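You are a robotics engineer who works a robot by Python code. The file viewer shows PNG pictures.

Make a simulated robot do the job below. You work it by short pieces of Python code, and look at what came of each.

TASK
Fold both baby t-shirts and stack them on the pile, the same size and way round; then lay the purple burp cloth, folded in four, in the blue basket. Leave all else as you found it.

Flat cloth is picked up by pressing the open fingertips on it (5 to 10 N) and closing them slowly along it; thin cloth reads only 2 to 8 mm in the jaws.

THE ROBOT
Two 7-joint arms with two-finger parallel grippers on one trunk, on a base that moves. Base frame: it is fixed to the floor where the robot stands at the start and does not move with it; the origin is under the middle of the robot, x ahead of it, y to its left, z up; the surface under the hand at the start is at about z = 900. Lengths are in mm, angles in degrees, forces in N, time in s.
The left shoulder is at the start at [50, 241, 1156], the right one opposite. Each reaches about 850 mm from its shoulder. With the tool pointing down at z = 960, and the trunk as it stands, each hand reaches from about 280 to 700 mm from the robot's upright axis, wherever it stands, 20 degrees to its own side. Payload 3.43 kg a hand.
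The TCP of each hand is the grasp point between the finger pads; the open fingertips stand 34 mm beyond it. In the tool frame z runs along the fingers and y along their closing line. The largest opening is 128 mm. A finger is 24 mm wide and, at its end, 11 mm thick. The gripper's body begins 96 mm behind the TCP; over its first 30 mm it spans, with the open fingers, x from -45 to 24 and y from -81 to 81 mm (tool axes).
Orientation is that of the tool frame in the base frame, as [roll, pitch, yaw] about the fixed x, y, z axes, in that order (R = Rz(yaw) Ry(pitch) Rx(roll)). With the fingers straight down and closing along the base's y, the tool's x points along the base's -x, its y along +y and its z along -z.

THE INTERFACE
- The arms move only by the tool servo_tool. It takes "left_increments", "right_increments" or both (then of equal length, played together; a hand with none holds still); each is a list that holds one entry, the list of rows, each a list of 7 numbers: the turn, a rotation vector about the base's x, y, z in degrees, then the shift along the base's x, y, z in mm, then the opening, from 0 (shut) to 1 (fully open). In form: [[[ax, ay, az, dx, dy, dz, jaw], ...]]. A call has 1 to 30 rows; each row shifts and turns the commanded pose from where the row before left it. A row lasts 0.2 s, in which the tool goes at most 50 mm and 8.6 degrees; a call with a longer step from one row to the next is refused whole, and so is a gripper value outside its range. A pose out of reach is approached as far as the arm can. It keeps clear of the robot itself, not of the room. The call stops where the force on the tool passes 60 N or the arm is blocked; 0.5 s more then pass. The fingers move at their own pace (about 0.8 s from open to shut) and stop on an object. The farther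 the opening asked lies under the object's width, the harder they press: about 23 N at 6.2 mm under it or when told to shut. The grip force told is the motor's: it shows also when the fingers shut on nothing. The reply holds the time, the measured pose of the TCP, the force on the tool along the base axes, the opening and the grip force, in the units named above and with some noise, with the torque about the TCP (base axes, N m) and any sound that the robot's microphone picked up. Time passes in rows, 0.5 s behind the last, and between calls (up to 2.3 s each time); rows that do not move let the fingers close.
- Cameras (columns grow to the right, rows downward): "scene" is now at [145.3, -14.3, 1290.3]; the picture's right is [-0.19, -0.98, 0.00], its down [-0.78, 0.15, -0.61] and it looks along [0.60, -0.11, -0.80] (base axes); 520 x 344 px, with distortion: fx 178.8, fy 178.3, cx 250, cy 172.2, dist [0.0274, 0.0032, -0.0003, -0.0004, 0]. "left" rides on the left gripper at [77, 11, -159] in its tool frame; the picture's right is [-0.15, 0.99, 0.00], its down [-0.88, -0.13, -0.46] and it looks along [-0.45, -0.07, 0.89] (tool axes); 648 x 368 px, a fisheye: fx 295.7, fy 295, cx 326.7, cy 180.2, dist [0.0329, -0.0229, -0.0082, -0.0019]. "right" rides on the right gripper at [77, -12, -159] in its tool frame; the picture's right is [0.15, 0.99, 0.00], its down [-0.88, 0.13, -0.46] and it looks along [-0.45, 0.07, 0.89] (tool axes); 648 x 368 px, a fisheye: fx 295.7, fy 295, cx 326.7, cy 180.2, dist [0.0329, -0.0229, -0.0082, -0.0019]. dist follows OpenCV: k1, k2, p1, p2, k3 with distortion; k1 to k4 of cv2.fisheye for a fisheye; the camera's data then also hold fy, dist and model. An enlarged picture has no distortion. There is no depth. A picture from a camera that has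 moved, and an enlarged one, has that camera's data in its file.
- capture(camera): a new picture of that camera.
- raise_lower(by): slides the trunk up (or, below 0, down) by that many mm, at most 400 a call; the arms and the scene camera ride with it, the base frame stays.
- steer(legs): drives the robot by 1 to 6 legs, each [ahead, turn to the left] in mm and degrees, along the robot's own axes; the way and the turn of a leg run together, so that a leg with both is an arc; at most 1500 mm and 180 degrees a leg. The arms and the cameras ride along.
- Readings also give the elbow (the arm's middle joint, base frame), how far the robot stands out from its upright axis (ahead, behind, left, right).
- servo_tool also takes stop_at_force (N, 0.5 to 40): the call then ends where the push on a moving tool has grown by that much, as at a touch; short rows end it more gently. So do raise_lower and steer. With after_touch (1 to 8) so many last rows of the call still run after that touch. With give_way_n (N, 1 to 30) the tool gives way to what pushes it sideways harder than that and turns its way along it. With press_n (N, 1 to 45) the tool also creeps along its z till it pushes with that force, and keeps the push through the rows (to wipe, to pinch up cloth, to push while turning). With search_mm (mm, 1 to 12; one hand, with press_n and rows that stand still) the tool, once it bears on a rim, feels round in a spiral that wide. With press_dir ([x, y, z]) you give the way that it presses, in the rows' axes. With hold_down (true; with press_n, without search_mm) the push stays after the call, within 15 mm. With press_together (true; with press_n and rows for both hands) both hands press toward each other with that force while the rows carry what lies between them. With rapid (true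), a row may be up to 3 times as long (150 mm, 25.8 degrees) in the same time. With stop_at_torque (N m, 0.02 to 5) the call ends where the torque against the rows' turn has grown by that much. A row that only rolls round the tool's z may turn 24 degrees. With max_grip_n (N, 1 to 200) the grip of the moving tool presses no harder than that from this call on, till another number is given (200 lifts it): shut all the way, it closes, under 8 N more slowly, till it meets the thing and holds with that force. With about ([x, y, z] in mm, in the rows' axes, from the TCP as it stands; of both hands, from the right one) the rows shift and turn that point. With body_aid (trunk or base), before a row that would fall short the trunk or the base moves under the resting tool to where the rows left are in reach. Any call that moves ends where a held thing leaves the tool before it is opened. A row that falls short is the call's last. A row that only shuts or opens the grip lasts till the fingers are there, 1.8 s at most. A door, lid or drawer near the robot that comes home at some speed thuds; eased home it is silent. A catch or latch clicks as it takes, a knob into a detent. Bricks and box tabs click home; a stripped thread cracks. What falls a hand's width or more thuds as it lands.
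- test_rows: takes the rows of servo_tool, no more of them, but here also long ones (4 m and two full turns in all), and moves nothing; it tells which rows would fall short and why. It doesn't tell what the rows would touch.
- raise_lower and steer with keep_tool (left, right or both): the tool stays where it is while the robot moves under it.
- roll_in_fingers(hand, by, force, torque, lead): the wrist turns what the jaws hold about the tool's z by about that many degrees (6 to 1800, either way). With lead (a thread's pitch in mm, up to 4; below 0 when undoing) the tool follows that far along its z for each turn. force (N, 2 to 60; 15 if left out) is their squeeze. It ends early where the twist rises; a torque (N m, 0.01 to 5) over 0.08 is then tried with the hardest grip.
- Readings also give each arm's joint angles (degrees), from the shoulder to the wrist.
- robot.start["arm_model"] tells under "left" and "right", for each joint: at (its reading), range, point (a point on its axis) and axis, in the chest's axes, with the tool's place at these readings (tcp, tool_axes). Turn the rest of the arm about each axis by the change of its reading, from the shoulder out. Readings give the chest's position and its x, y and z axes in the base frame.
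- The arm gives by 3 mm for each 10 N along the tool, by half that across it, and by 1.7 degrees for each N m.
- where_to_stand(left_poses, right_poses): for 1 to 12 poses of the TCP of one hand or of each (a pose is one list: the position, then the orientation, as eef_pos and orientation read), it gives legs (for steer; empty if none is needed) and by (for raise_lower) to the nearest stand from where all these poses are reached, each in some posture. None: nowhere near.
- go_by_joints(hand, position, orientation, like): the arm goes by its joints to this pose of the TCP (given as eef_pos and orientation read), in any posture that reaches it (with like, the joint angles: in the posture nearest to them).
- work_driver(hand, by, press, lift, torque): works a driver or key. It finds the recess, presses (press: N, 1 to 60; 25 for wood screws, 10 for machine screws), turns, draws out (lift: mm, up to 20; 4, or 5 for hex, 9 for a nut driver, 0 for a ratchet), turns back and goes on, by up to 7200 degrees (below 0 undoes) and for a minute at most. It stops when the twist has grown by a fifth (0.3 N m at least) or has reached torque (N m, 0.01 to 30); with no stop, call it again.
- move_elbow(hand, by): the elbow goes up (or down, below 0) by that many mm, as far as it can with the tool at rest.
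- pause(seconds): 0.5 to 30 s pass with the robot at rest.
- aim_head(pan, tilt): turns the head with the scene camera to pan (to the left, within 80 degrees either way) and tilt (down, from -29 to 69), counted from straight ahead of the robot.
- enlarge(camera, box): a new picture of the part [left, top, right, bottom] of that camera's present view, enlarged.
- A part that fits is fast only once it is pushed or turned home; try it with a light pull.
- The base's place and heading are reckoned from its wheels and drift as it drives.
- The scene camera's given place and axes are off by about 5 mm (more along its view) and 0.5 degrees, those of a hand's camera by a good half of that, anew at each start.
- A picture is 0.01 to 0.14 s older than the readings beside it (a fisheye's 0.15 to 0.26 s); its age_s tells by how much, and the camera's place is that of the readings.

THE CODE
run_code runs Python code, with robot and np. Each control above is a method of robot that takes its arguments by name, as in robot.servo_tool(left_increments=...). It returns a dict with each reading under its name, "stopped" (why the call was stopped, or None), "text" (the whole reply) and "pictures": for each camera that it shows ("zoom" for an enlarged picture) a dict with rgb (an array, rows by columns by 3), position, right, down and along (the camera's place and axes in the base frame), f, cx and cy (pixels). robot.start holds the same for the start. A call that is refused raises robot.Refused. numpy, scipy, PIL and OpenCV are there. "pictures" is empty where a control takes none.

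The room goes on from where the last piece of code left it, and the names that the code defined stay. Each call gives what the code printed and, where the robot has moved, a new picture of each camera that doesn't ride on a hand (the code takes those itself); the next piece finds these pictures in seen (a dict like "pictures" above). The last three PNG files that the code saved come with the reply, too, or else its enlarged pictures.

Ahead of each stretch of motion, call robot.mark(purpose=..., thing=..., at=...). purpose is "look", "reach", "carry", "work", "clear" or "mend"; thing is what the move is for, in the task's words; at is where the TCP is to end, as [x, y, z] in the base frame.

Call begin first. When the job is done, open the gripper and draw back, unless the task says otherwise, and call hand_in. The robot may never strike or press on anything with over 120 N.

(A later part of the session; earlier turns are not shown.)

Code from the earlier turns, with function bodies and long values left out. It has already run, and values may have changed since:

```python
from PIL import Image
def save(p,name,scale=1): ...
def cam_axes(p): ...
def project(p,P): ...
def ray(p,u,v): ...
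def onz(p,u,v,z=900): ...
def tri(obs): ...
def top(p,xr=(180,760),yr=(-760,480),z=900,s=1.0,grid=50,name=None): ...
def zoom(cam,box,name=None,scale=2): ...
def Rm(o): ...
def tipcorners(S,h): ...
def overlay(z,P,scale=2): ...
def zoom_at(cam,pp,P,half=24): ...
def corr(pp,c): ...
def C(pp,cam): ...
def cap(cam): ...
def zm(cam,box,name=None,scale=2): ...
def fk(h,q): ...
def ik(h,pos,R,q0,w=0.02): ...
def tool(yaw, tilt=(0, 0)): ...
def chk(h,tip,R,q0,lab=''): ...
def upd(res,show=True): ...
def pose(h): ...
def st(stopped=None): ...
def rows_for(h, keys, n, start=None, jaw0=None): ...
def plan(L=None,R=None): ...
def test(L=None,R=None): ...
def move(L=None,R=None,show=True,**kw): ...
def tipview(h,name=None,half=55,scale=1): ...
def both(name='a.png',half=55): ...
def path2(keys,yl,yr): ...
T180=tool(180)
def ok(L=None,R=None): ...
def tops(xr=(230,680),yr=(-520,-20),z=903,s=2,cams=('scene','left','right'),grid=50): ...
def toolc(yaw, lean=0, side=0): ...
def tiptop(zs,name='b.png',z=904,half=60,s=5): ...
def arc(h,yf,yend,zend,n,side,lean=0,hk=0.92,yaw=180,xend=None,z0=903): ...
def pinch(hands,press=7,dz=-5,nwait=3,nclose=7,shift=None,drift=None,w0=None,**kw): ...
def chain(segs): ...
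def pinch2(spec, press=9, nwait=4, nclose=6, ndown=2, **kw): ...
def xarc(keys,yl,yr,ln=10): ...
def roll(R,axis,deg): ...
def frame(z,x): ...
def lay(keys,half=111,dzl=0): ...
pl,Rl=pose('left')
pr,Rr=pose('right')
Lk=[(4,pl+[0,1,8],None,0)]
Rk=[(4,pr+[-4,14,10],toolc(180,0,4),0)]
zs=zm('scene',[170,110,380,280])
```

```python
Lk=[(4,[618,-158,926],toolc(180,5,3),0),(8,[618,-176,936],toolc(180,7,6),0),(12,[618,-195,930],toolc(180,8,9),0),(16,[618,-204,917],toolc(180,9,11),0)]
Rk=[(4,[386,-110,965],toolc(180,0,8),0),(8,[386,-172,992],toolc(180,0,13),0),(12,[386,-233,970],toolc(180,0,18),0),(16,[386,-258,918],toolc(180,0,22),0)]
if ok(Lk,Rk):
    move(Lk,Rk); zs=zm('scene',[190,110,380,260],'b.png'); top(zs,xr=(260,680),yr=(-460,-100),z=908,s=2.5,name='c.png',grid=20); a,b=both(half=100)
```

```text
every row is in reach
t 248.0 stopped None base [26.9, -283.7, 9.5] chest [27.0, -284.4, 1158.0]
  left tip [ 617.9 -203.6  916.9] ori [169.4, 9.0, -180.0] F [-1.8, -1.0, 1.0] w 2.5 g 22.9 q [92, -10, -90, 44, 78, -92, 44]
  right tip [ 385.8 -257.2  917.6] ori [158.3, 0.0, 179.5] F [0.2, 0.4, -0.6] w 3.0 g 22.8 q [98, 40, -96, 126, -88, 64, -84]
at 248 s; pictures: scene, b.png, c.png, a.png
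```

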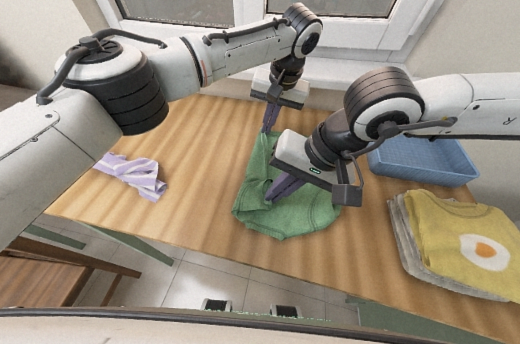

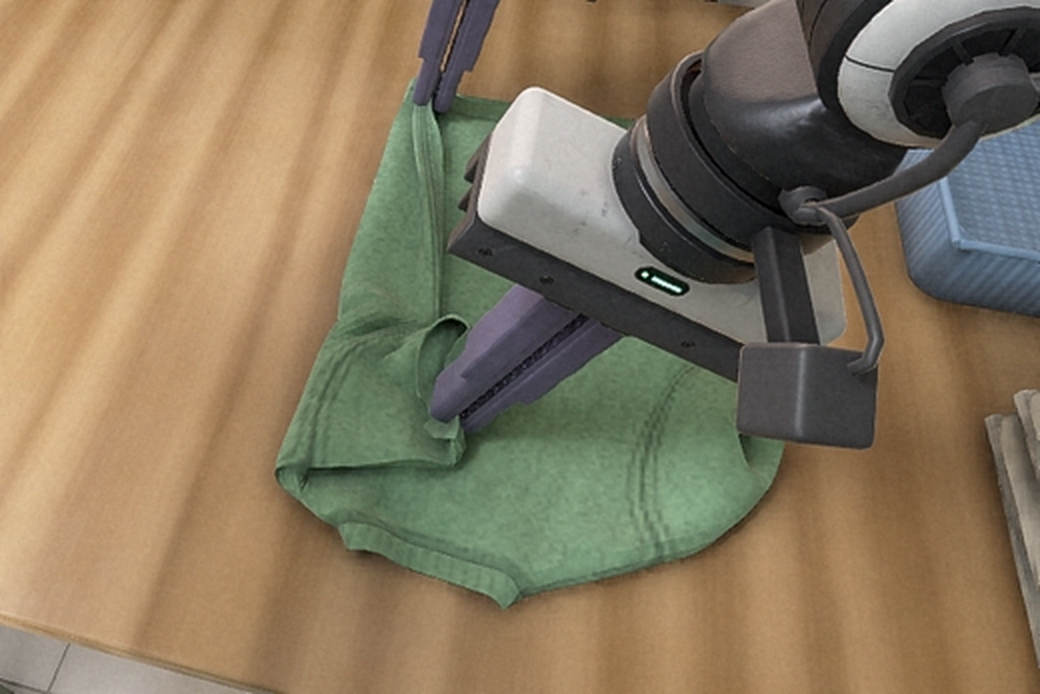

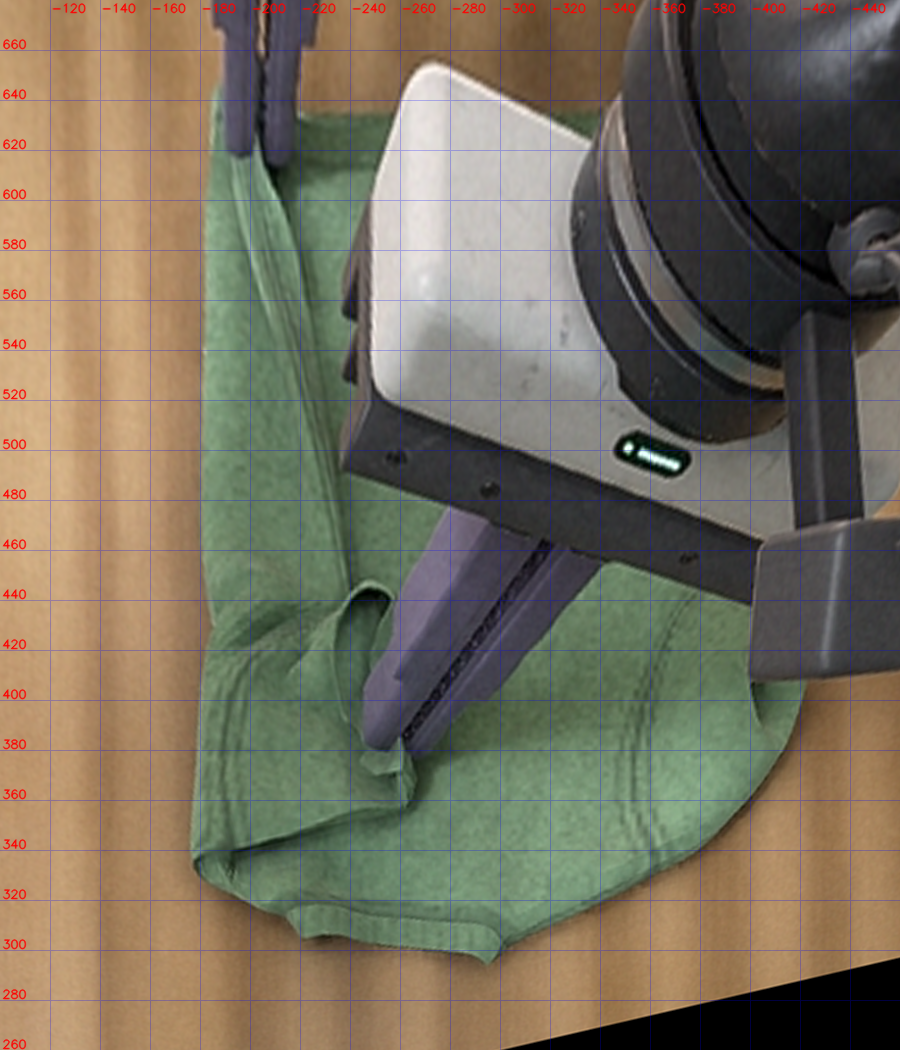

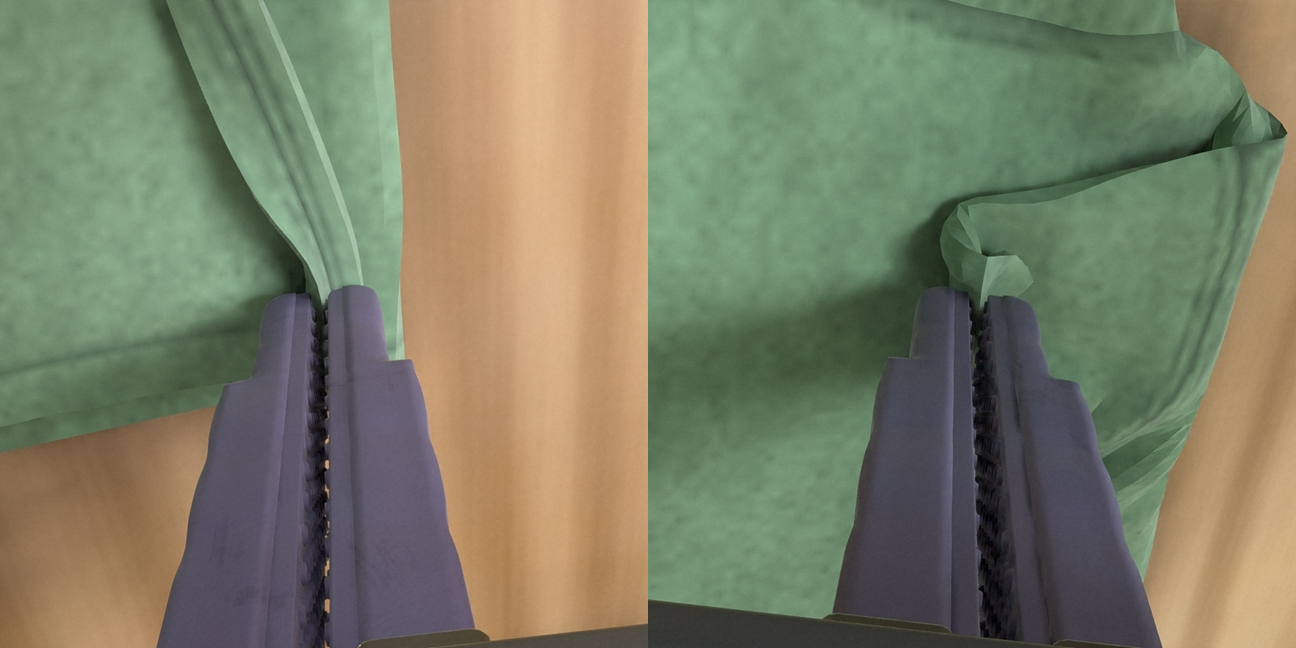

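```python
pl,Rl=pose('left'); pr,Rr=pose('right')
Lk=[(4,pl+[0,-6,-1],toolc(180,9,8),20),(9,pl+[0,-38,-3],toolc(180,9,1),20),(14,pl+[-30,-20,70],toolc(180,6,-4),26)]
Rk=[(4,pr+[-2,-10,0],None,16),(9,pr+[-2,-48,0],toolc(180,0,15),16),(14,pr+[10,-100,80],toolc(180,0,0),26)]
if ok(Lk,Rk):
    robot.mark(purpose='clear',thing='green baby t-shirt',at=[396,-357,1032])
    move(Lk,Rk,show=False); gr=zm('right',[200,40,420,200],'a.png',1.5); zs0=zm('scene',[190,110,380,260],'b.png')
    robot.mark(purpose='reach',thing='green baby t-shirt',at=[410,-412,937])
    res=robot.steer(legs=[[0,-17.5]]); upd(res)
    zs=zm('scene',[150,110,310,260]); top(zs,xr=(260,680),yr=(-460,-100),z=905,s=2.5,name='c.png',grid=20)
```

```text
every row is in reach
t 253.2 stopped None base [29.4, -283.0, -8.0] chest [27.0, -284.5, 1157.7]
  left tip [ 581.  -393.5  987.5] ori [-176.4, 5.9, 162.5] F [-1.0, -0.1, 0.7] w 26.2 g 0.0 q [96, 0, -80, 55, 88, -95, 46]
  right tip [ 357.5 -463.9  997.7] ori [179.6, 0.1, 162.8] F [-0.2, 0.2, -0.8] w 25.5 g 0.0 q [113, 40, -93, 120, -69, 91, -91]
at 253 s; pictures: scene, a.png, b.png, c.png
```

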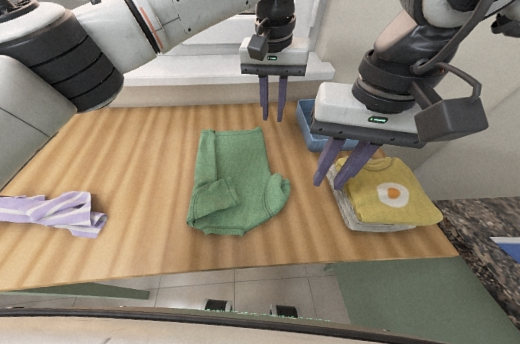

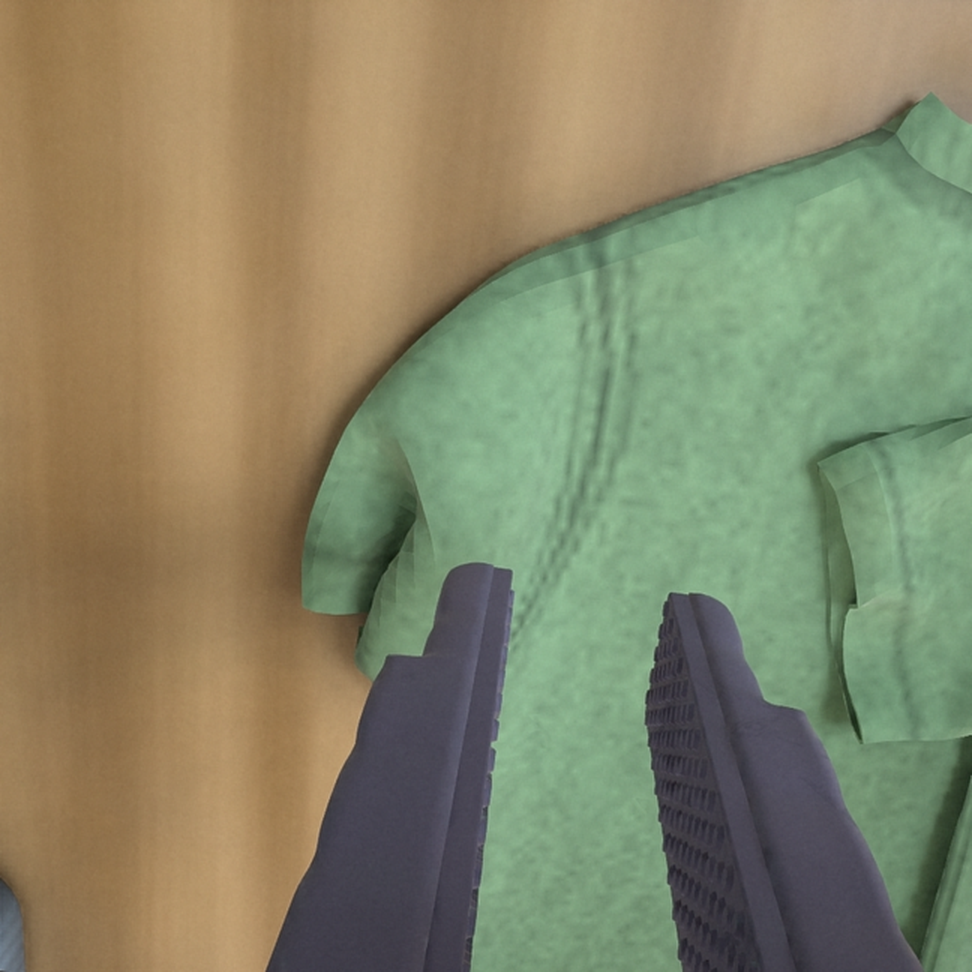

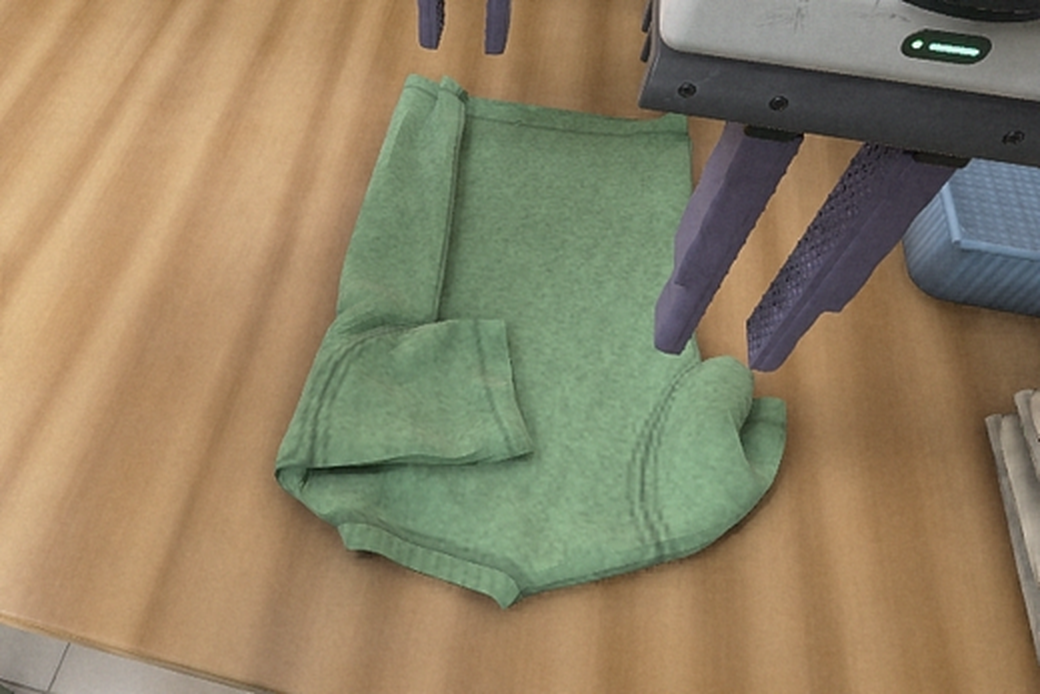

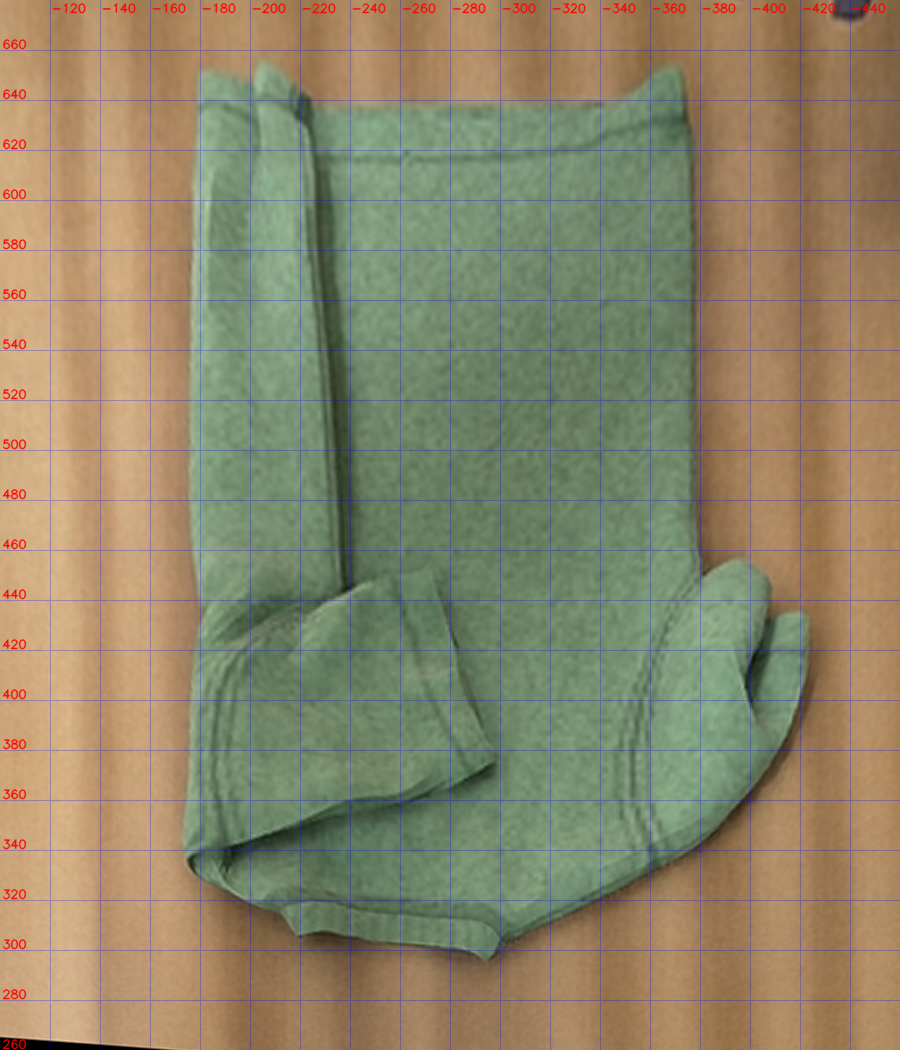

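```python
Lk=[(6,[510,-300,992],toolc(176,4),30),(12,[425,-350,975],T180,30),(17,[417,-430,935],T180,30),(20,[418,-435,912],T180,30)]
Rk=[(6,[430,-555,1025],toolc(176),26),(12,[585,-490,1000],toolc(180,3),26),(17,[616,-374,945],toolc(180,4),26),(20,[618,-360,914],toolc(180,4),26)]
if ok(Lk,Rk):
    robot.mark(purpose='mend',thing='green baby t-shirt',at=[386,-455,937])
    move(Lk,Rk); a,b=both(half=70); tiptop({'left':a,'right':b})
```

```text
left hand would fall short: row 17, 18 (row 17: the arm would meet the other arm; short by 6.0 mm and 0.0 degrees; the last pose is in reach with the trunk moved by -200.0 mm; with body_aid the robot looks for a place from which the rows are in reach)
right hand would fall short: row 18 (row 18: the arm would meet the other arm; short by 12.0 mm and 0.0 degrees; no clear posture reaches the last pose from here; it does with the base 200.0 mm ahead and 0.0 to the left; with body_aid the robot looks for a place from which the rows are in reach)
at 253 s; pictures: scene
```

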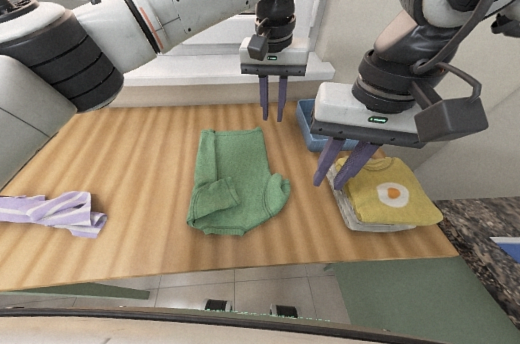

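```python
Rk=[(6,[412,-438,935],T180,30),(9,[418,-435,911],T180,30)]
Lk=[(9,[520,-270,990],toolc(176,3),30)]
if ok(Lk,Rk):
    robot.mark(purpose='mend',thing='green baby t-shirt',at=[386,-457,937])
    move(Lk,Rk); b=tipview('right','a.png',half=70,scale=1.3); tiptop({'right':b})
```

```text
every row is in reach
t 255.3 stopped None base [29.4, -283.0, -8.0] chest [27.0, -284.7, 1157.0]
  left tip [ 519.7 -270.2  990.2] ori [179.8, 3.2, 176.1] F [-2.0, -0.8, 1.0] w 29.2 g 0.0 q [96, 23, -79, 89, 92, -102, 71]
  right tip [ 418.4 -435.3  910.2] ori [-180.0, 0.0, 179.9] F [0.7, 0.7, -0.1] w 28.5 g 0.1 q [101, 31, -98, 109, -82, 85, -111]
at 255 s; pictures: scene, a.png, b.png
```

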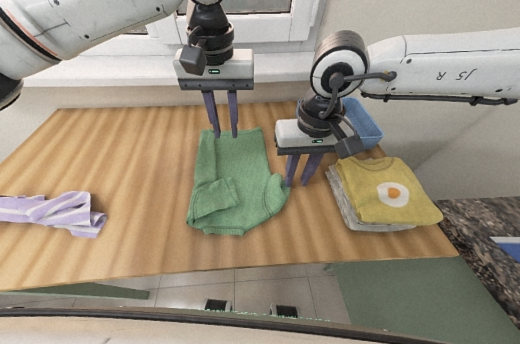

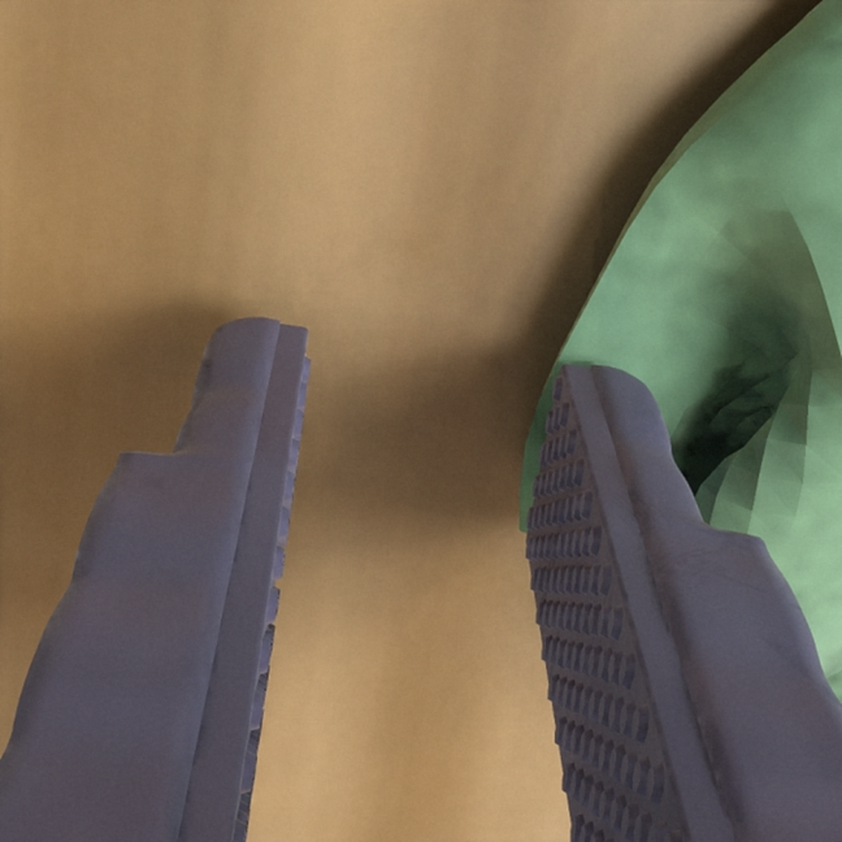

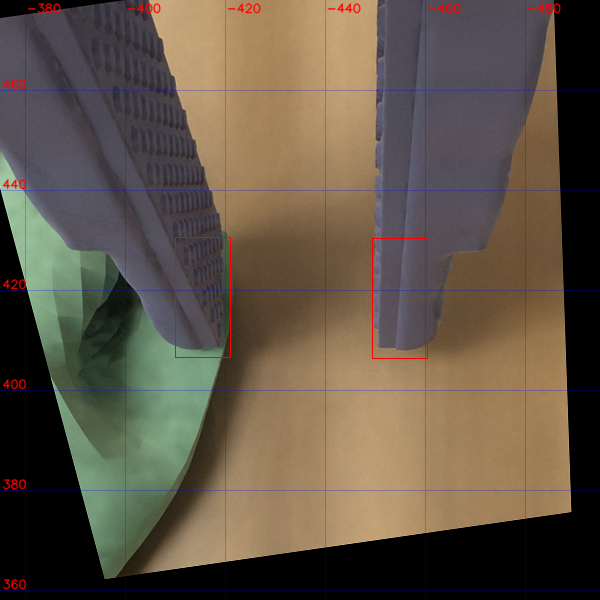

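```python
Rk=[(2,[418,-431,903.5],T180,30),(4,None,None,None),(7,[402,-447,903.5],toolc(166),30),(11,[376,-455,903.5],toolc(150),30)]
if ok(None,Rk):
    move(None,Rk,press_n=4); b=tipview('right','a.png',half=100,scale=1.3); zs=zm('scene',[200,150,310,250],'b.png')
```

```text
every row is in reach
t 258.0 stopped None base [29.4, -283.0, -8.0] chest [26.8, -284.6, 1157.0]
  left tip [ 519.6 -270.2  990.2] ori [179.8, 3.1, 176.1] F [-2.6, -0.6, 0.9] w 29.2 g 0.1 q [96, 22, -79, 89, 92, -102, 71]
  right tip [ 376.5 -454.1  902.2] ori [179.6, 0.3, 150.1] F [3.6, 0.6, 3.9] w 28.8 g 0.5 q [101, 37, -99, 120, -84, 83, -76]
at 258 s; pictures: scene, a.png, b.png
```

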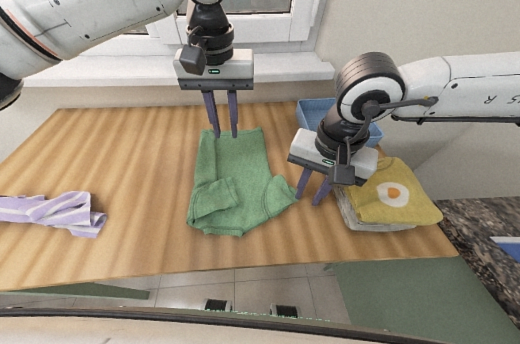

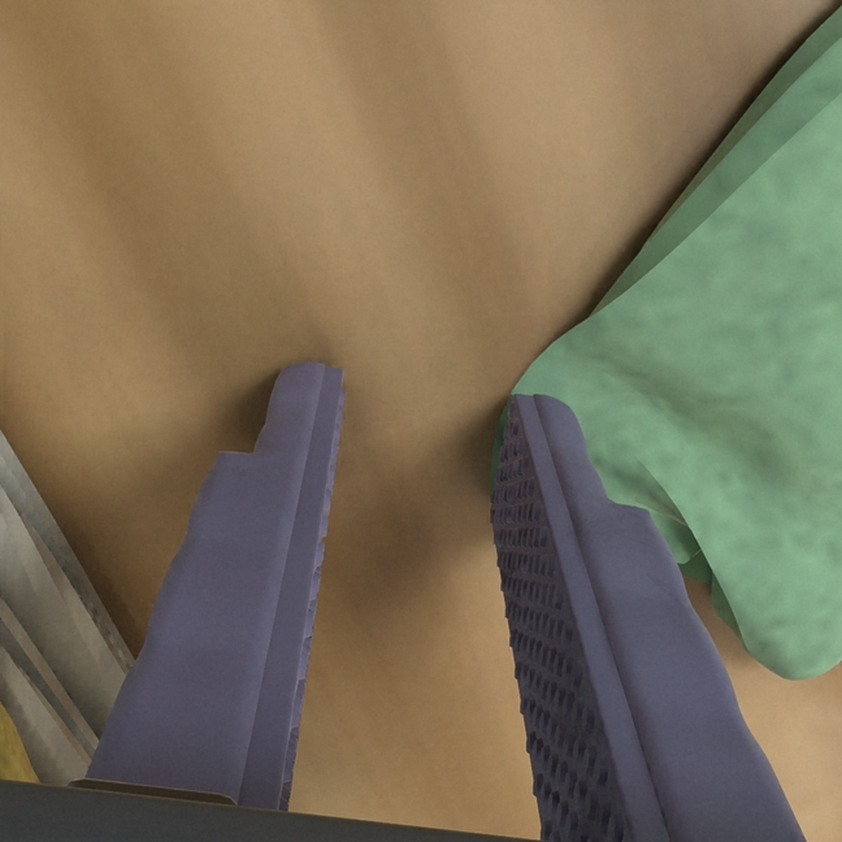

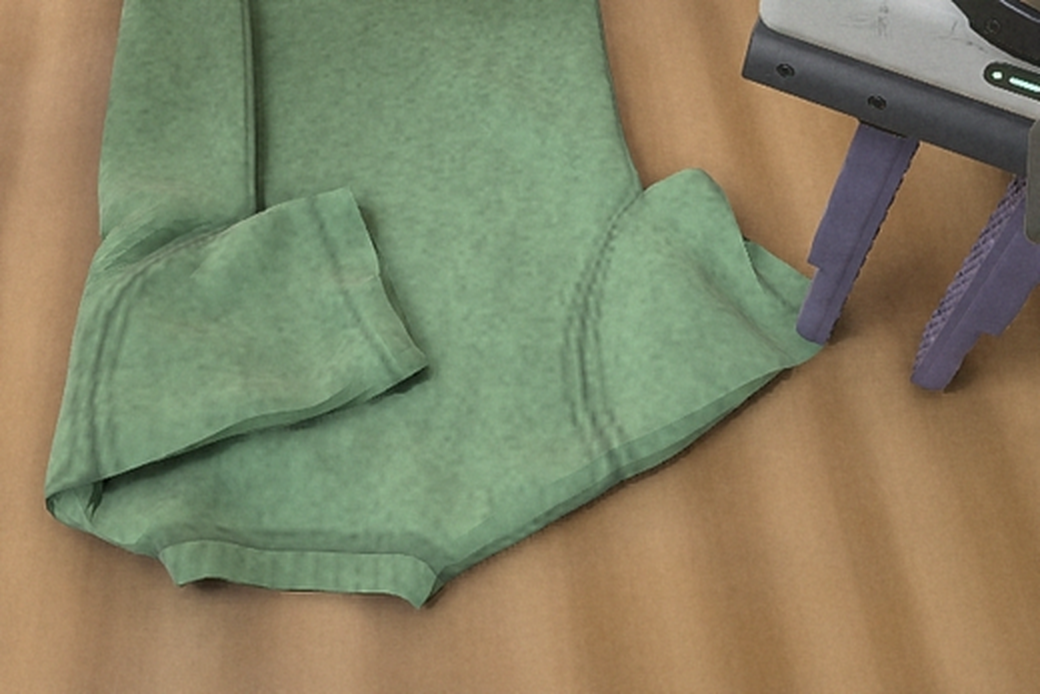

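```python
st()
```

```text
t 258.0 stopped None base [29.4, -283.0, -8.0] chest [26.8, -284.6, 1157.0]
  left tip [ 519.6 -270.2  990.2] ori [179.8, 3.1, 176.1] F [-2.6, -0.6, 0.9] w 29.2 g 0.1 q [96, 22, -79, 89, 92, -102, 71]
  right tip [ 376.5 -454.1  902.2] ori [179.6, 0.3, 150.1] F [3.6, 0.6, 3.9] w 28.8 g 0.5 q [101, 37, -99, 120, -84, 83, -76]
at 258 s; pictures: none, as the robot has not moved
```

```python
ps=cap('scene'); save(ps,'a.png',2.5)
pl=cap('left'); pr=cap('right')
Image.fromarray(np.vstack([pl['rgb'],pr['rgb']]).astype(np.uint8)).resize((972,1104),Image.LANCZOS).save('b.png')
top(ps,xr=(230,700),yr=(-560,-100),z=903,s=2,name='c.png')
```

```text
at 258 s; pictures: a.png, b.png, c.png
```

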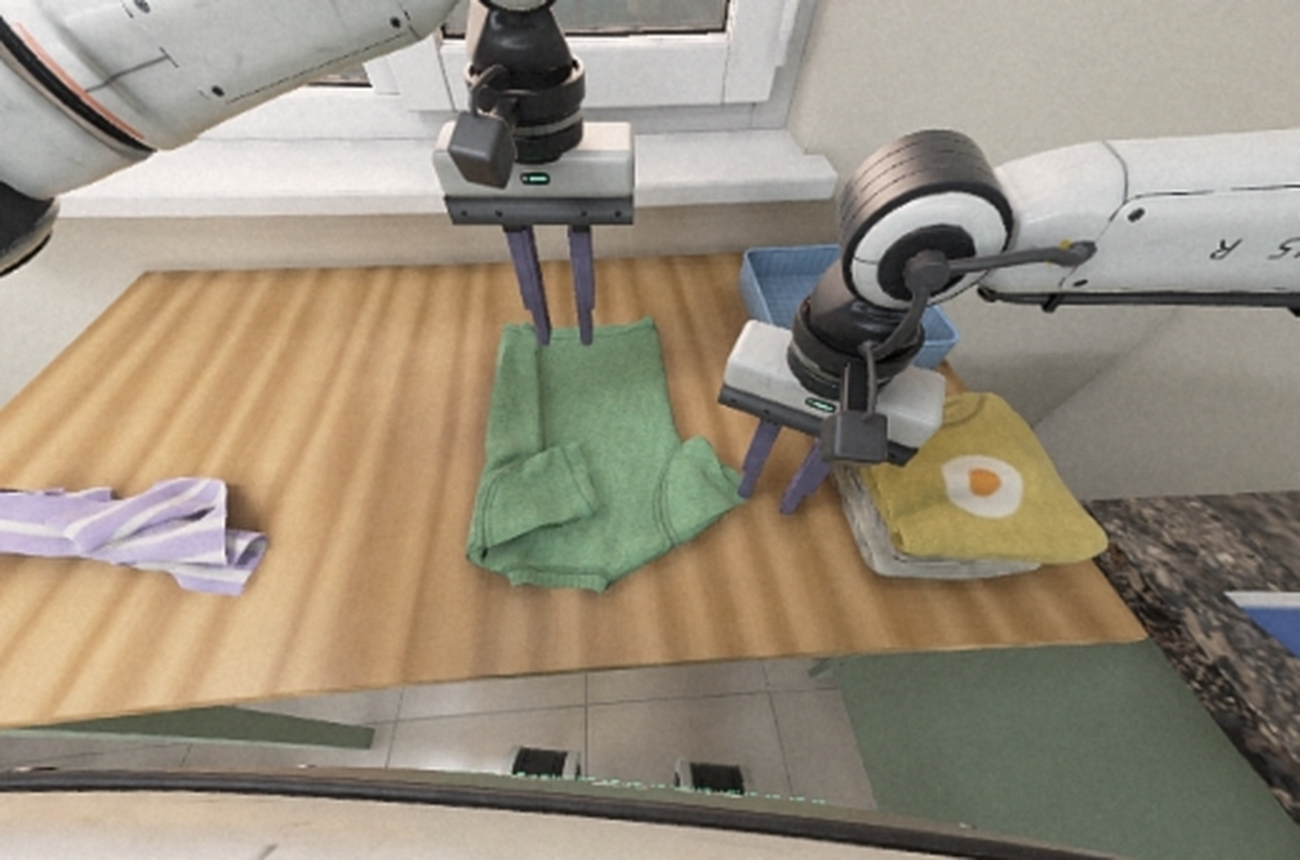

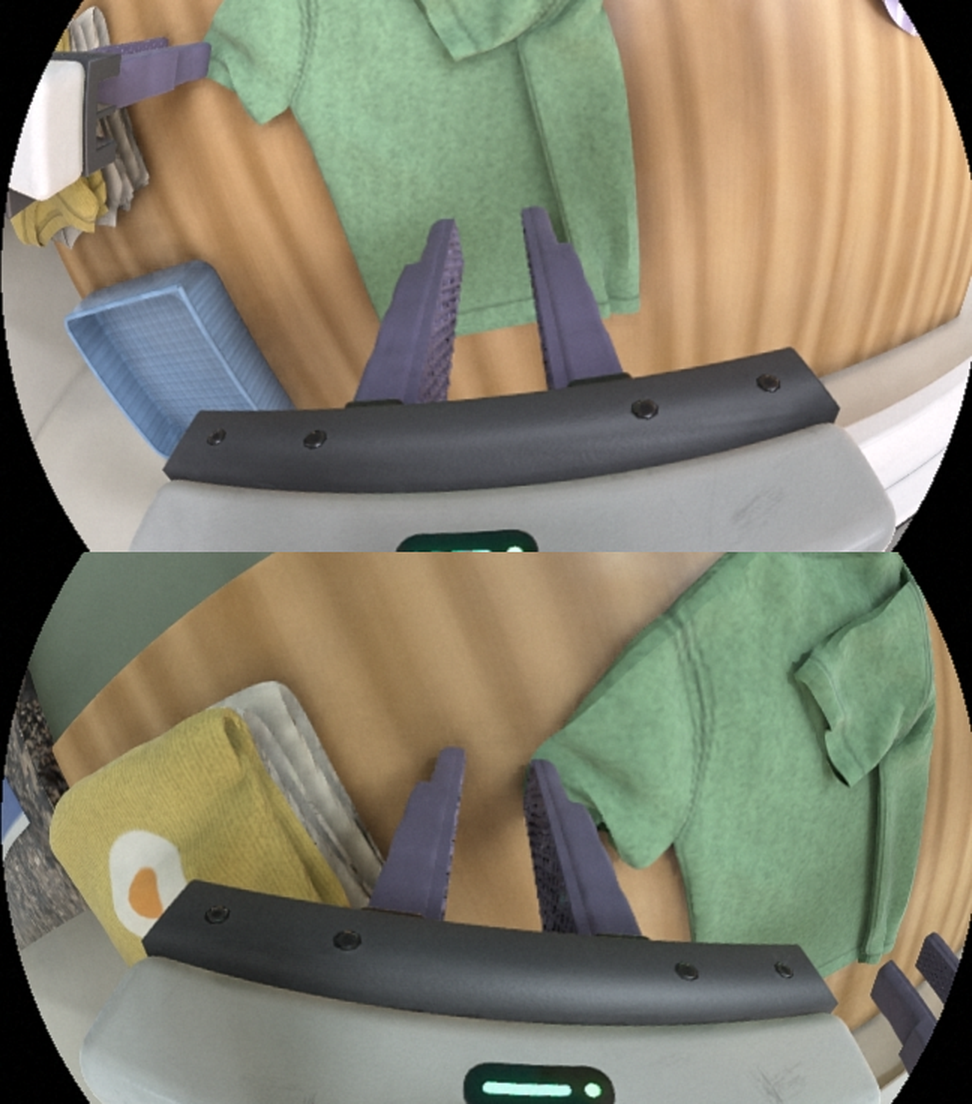

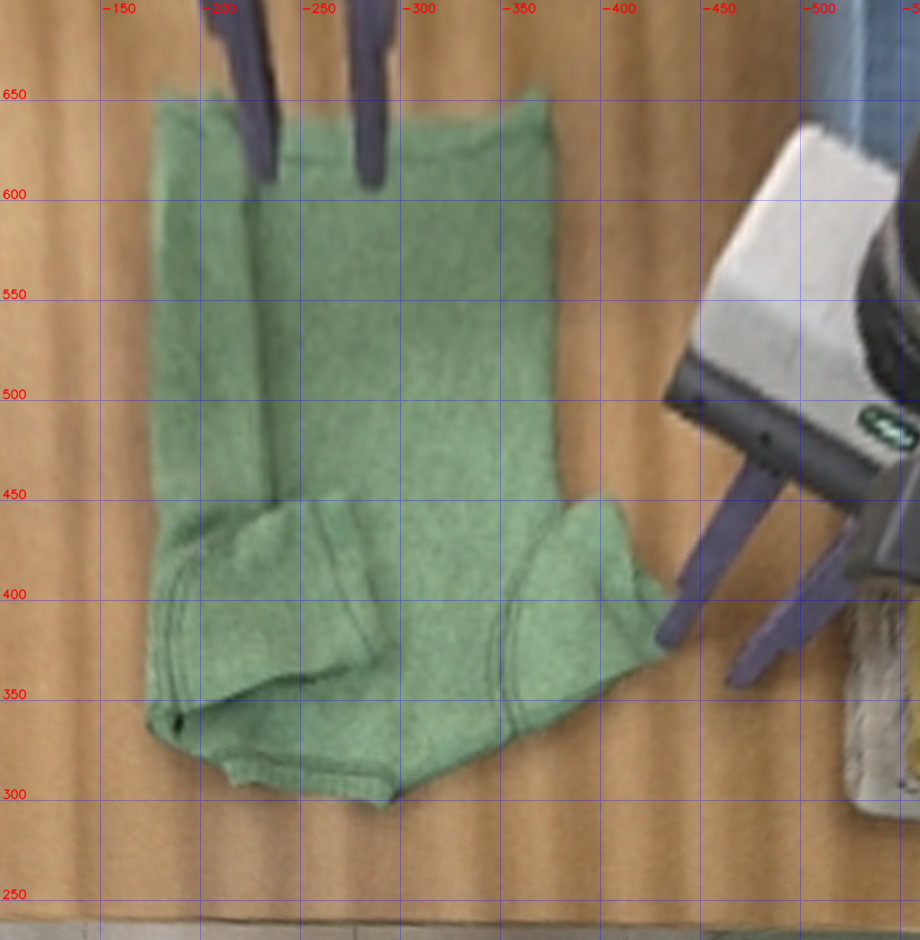

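```python
c=project(pl,np.array([420,-410,903.])); print(c)
zm('left',[max(0,c[0]-70),0,c[0]+70,120],'a.png',1.5)
c=project(pr,np.array([420,-405,903.])); print(c)
zm('right',[c[0]-70,c[1]-80,c[0]+70,c[1]+60],'b.png',1.5)
c=project(ps,np.array([410,-400,903.])); print(c)
zm('scene',[c[0]-35,c[1]-35,c[0]+35,c[1]+35],'c.png',1.5)
```

```text
[166.26  60.97]
[412.58 179.11]
[281.35 187.63]
at 258 s; pictures: a.png, b.png, c.png
```

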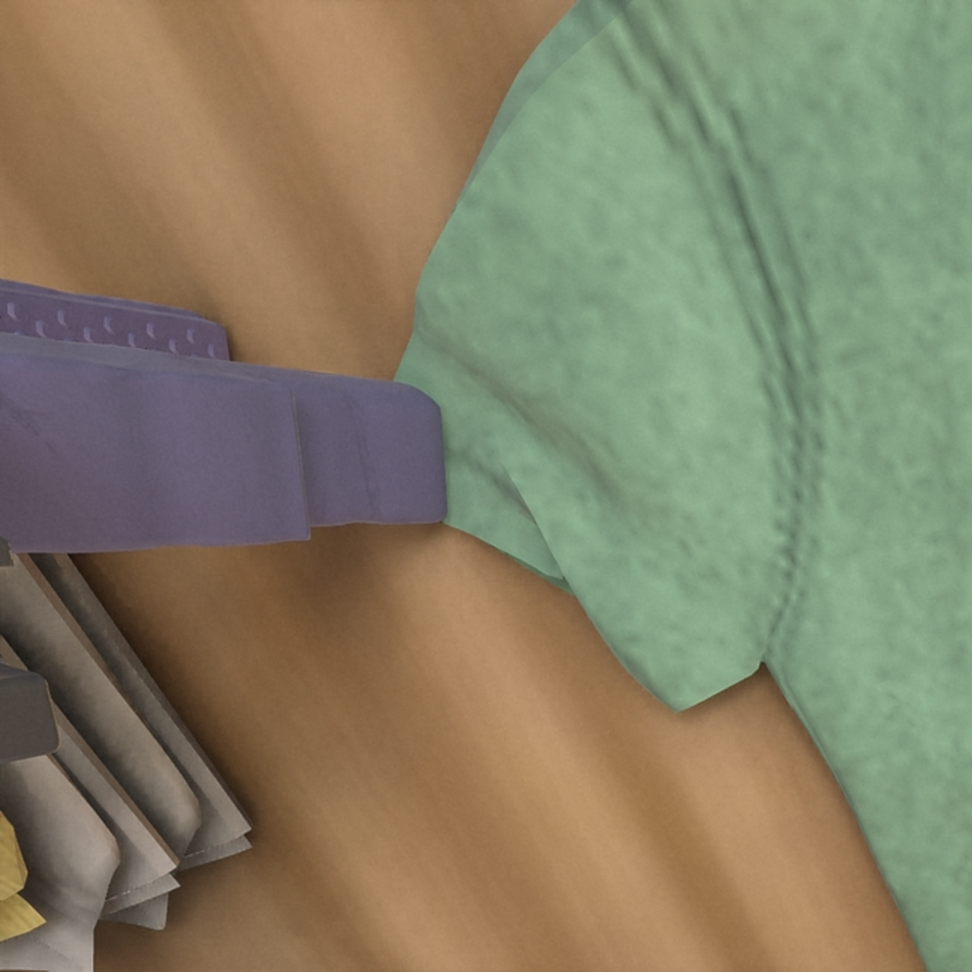

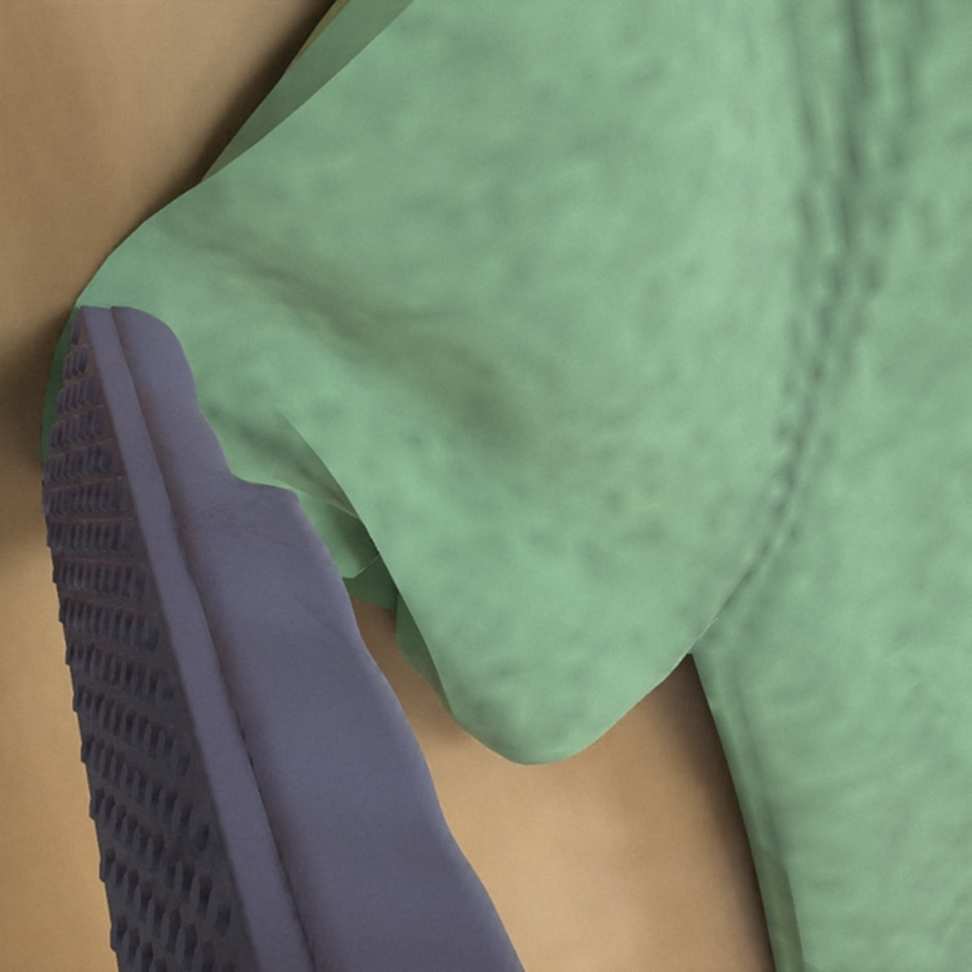

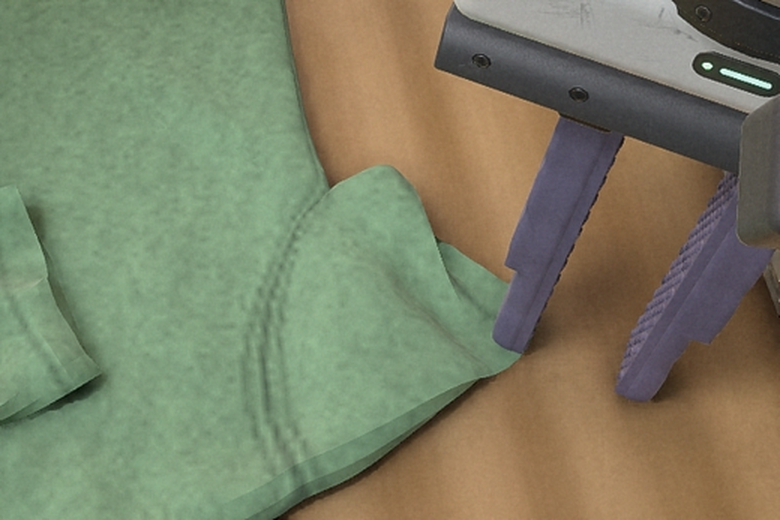

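```python
Rk=[(2,[380,-462,935],toolc(150),28),(5,[425,-500,1005],toolc(155),26),(10,[560,-480,1010],toolc(170),26),(14,[612,-385,965],toolc(180,4),26),(17,[618,-360,925],toolc(180,4),26)]
Lk=[(4,[480,-235,1000],toolc(178),30),(9,[385,-255,1000],toolc(180),30),(14,[378,-380,970],toolc(180),30),(17,[382,-420,930],toolc(180),30)]
print(ok(Lk,Rk))
```

```text
every row is in reach
True
at 258 s; pictures: scene
```

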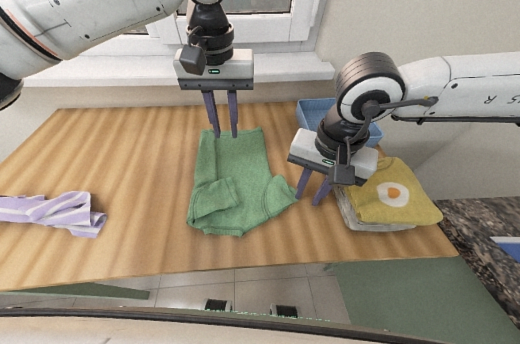

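```python
robot.mark(purpose='reach',thing='green baby t-shirt, right side flap',at=[618,-360,959])
r=move(Lk,Rk)
a,b=both('a.png',half=70)
tiptop({'left':a,'right':b},'b.png')
```

```text
t 262.0 stopped None base [29.4, -282.9, -8.0] chest [27.0, -284.5, 1157.6]
  left tip [ 382.1 -419.7  929.2] ori [-179.9, 0.0, -179.9] F [-1.0, 0.1, 2.2] w 29.2 g 0.0 q [96, -1, -89, 90, 96, -91, 99]
  right tip [ 616.8 -360.9  923.4] ori [-179.5, 3.8, 179.9] F [0.6, -0.3, -0.1] w 25.5 g 0.1 q [96, -4, -96, 43, -84, 88, -141]
at 262 s; pictures: scene, a.png, b.png
```

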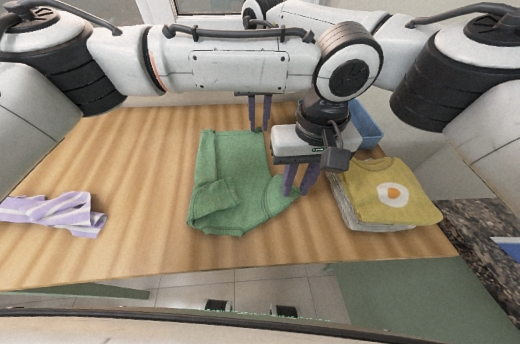

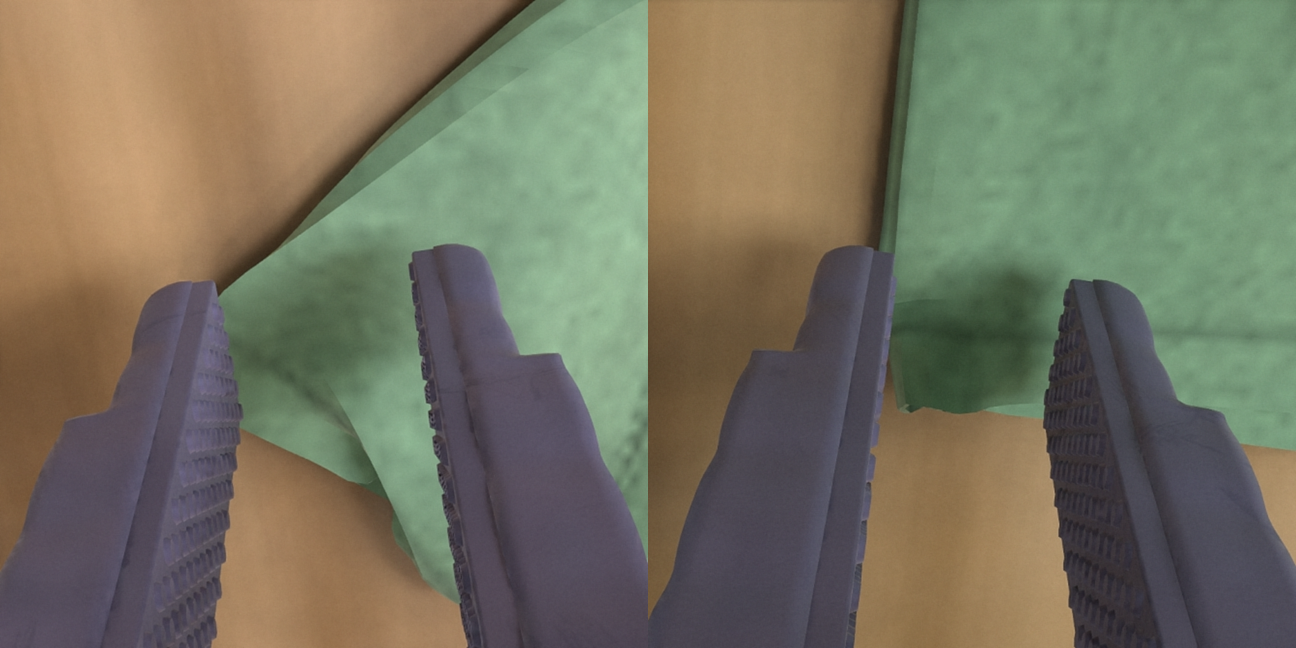

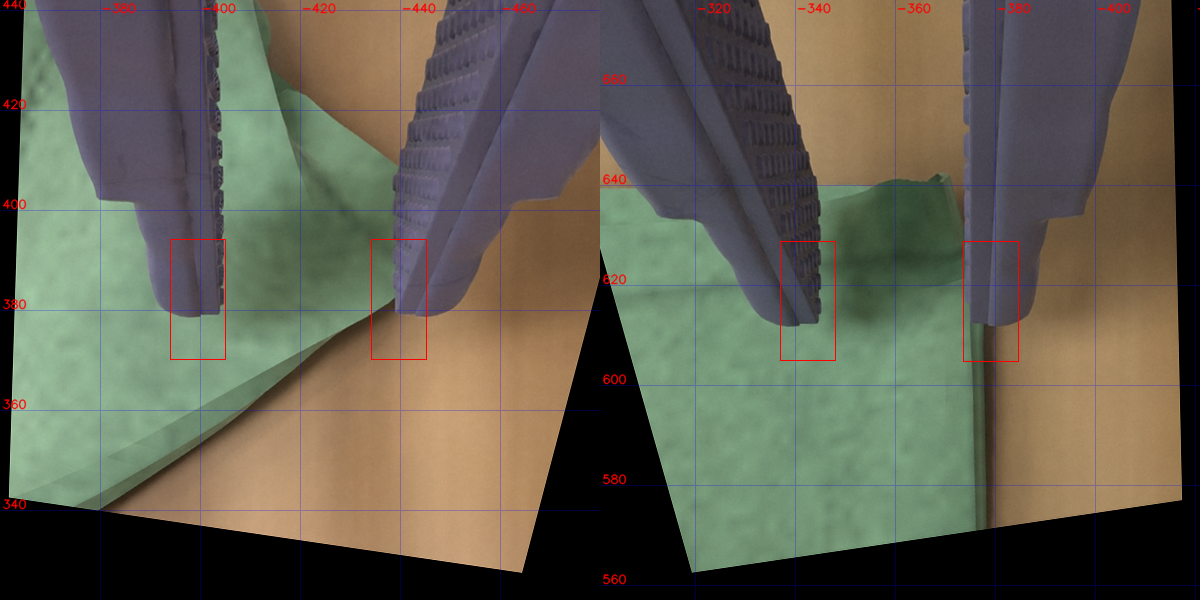

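```python
Lk=[(2,[389,-421,911],toolc(180),30)]; Rk=[(2,[619,-358,911],toolc(180,4),26)]
print(ok(Lk,Rk))
robot.mark(purpose='reach',thing='green baby t-shirt, right side flap',at=[619,-358,937])
move(Lk,Rk,show=False)
r=pinch2({'left':([389,-421,905],toolc(180)),'right':([619,-358,905],toolc(180,4))},press=8,nwait=3,ndown=1)
a,b=both('a.png',half=70)
```

```text
every row is in reach
True
t 265.6 stopped None base [29.4, -283.0, -8.0] chest [26.0, -284.3, 1157.7]
  left tip [ 389.  -421.4  903.1] ori [-179.8, 0.4, 179.6] F [-0.1, -1.3, 8.0] w 2.3 g 22.0 q [94, -1, -91, 89, 93, -89, 98]
  right tip [ 619.3 -358.1  902.8] ori [-179.9, 4.4, -179.7] F [0.1, 0.4, 8.5] w 3.0 g 21.5 q [94, -4, -97, 43, -85, 85, -141]
at 266 s; pictures: scene, a.png
```

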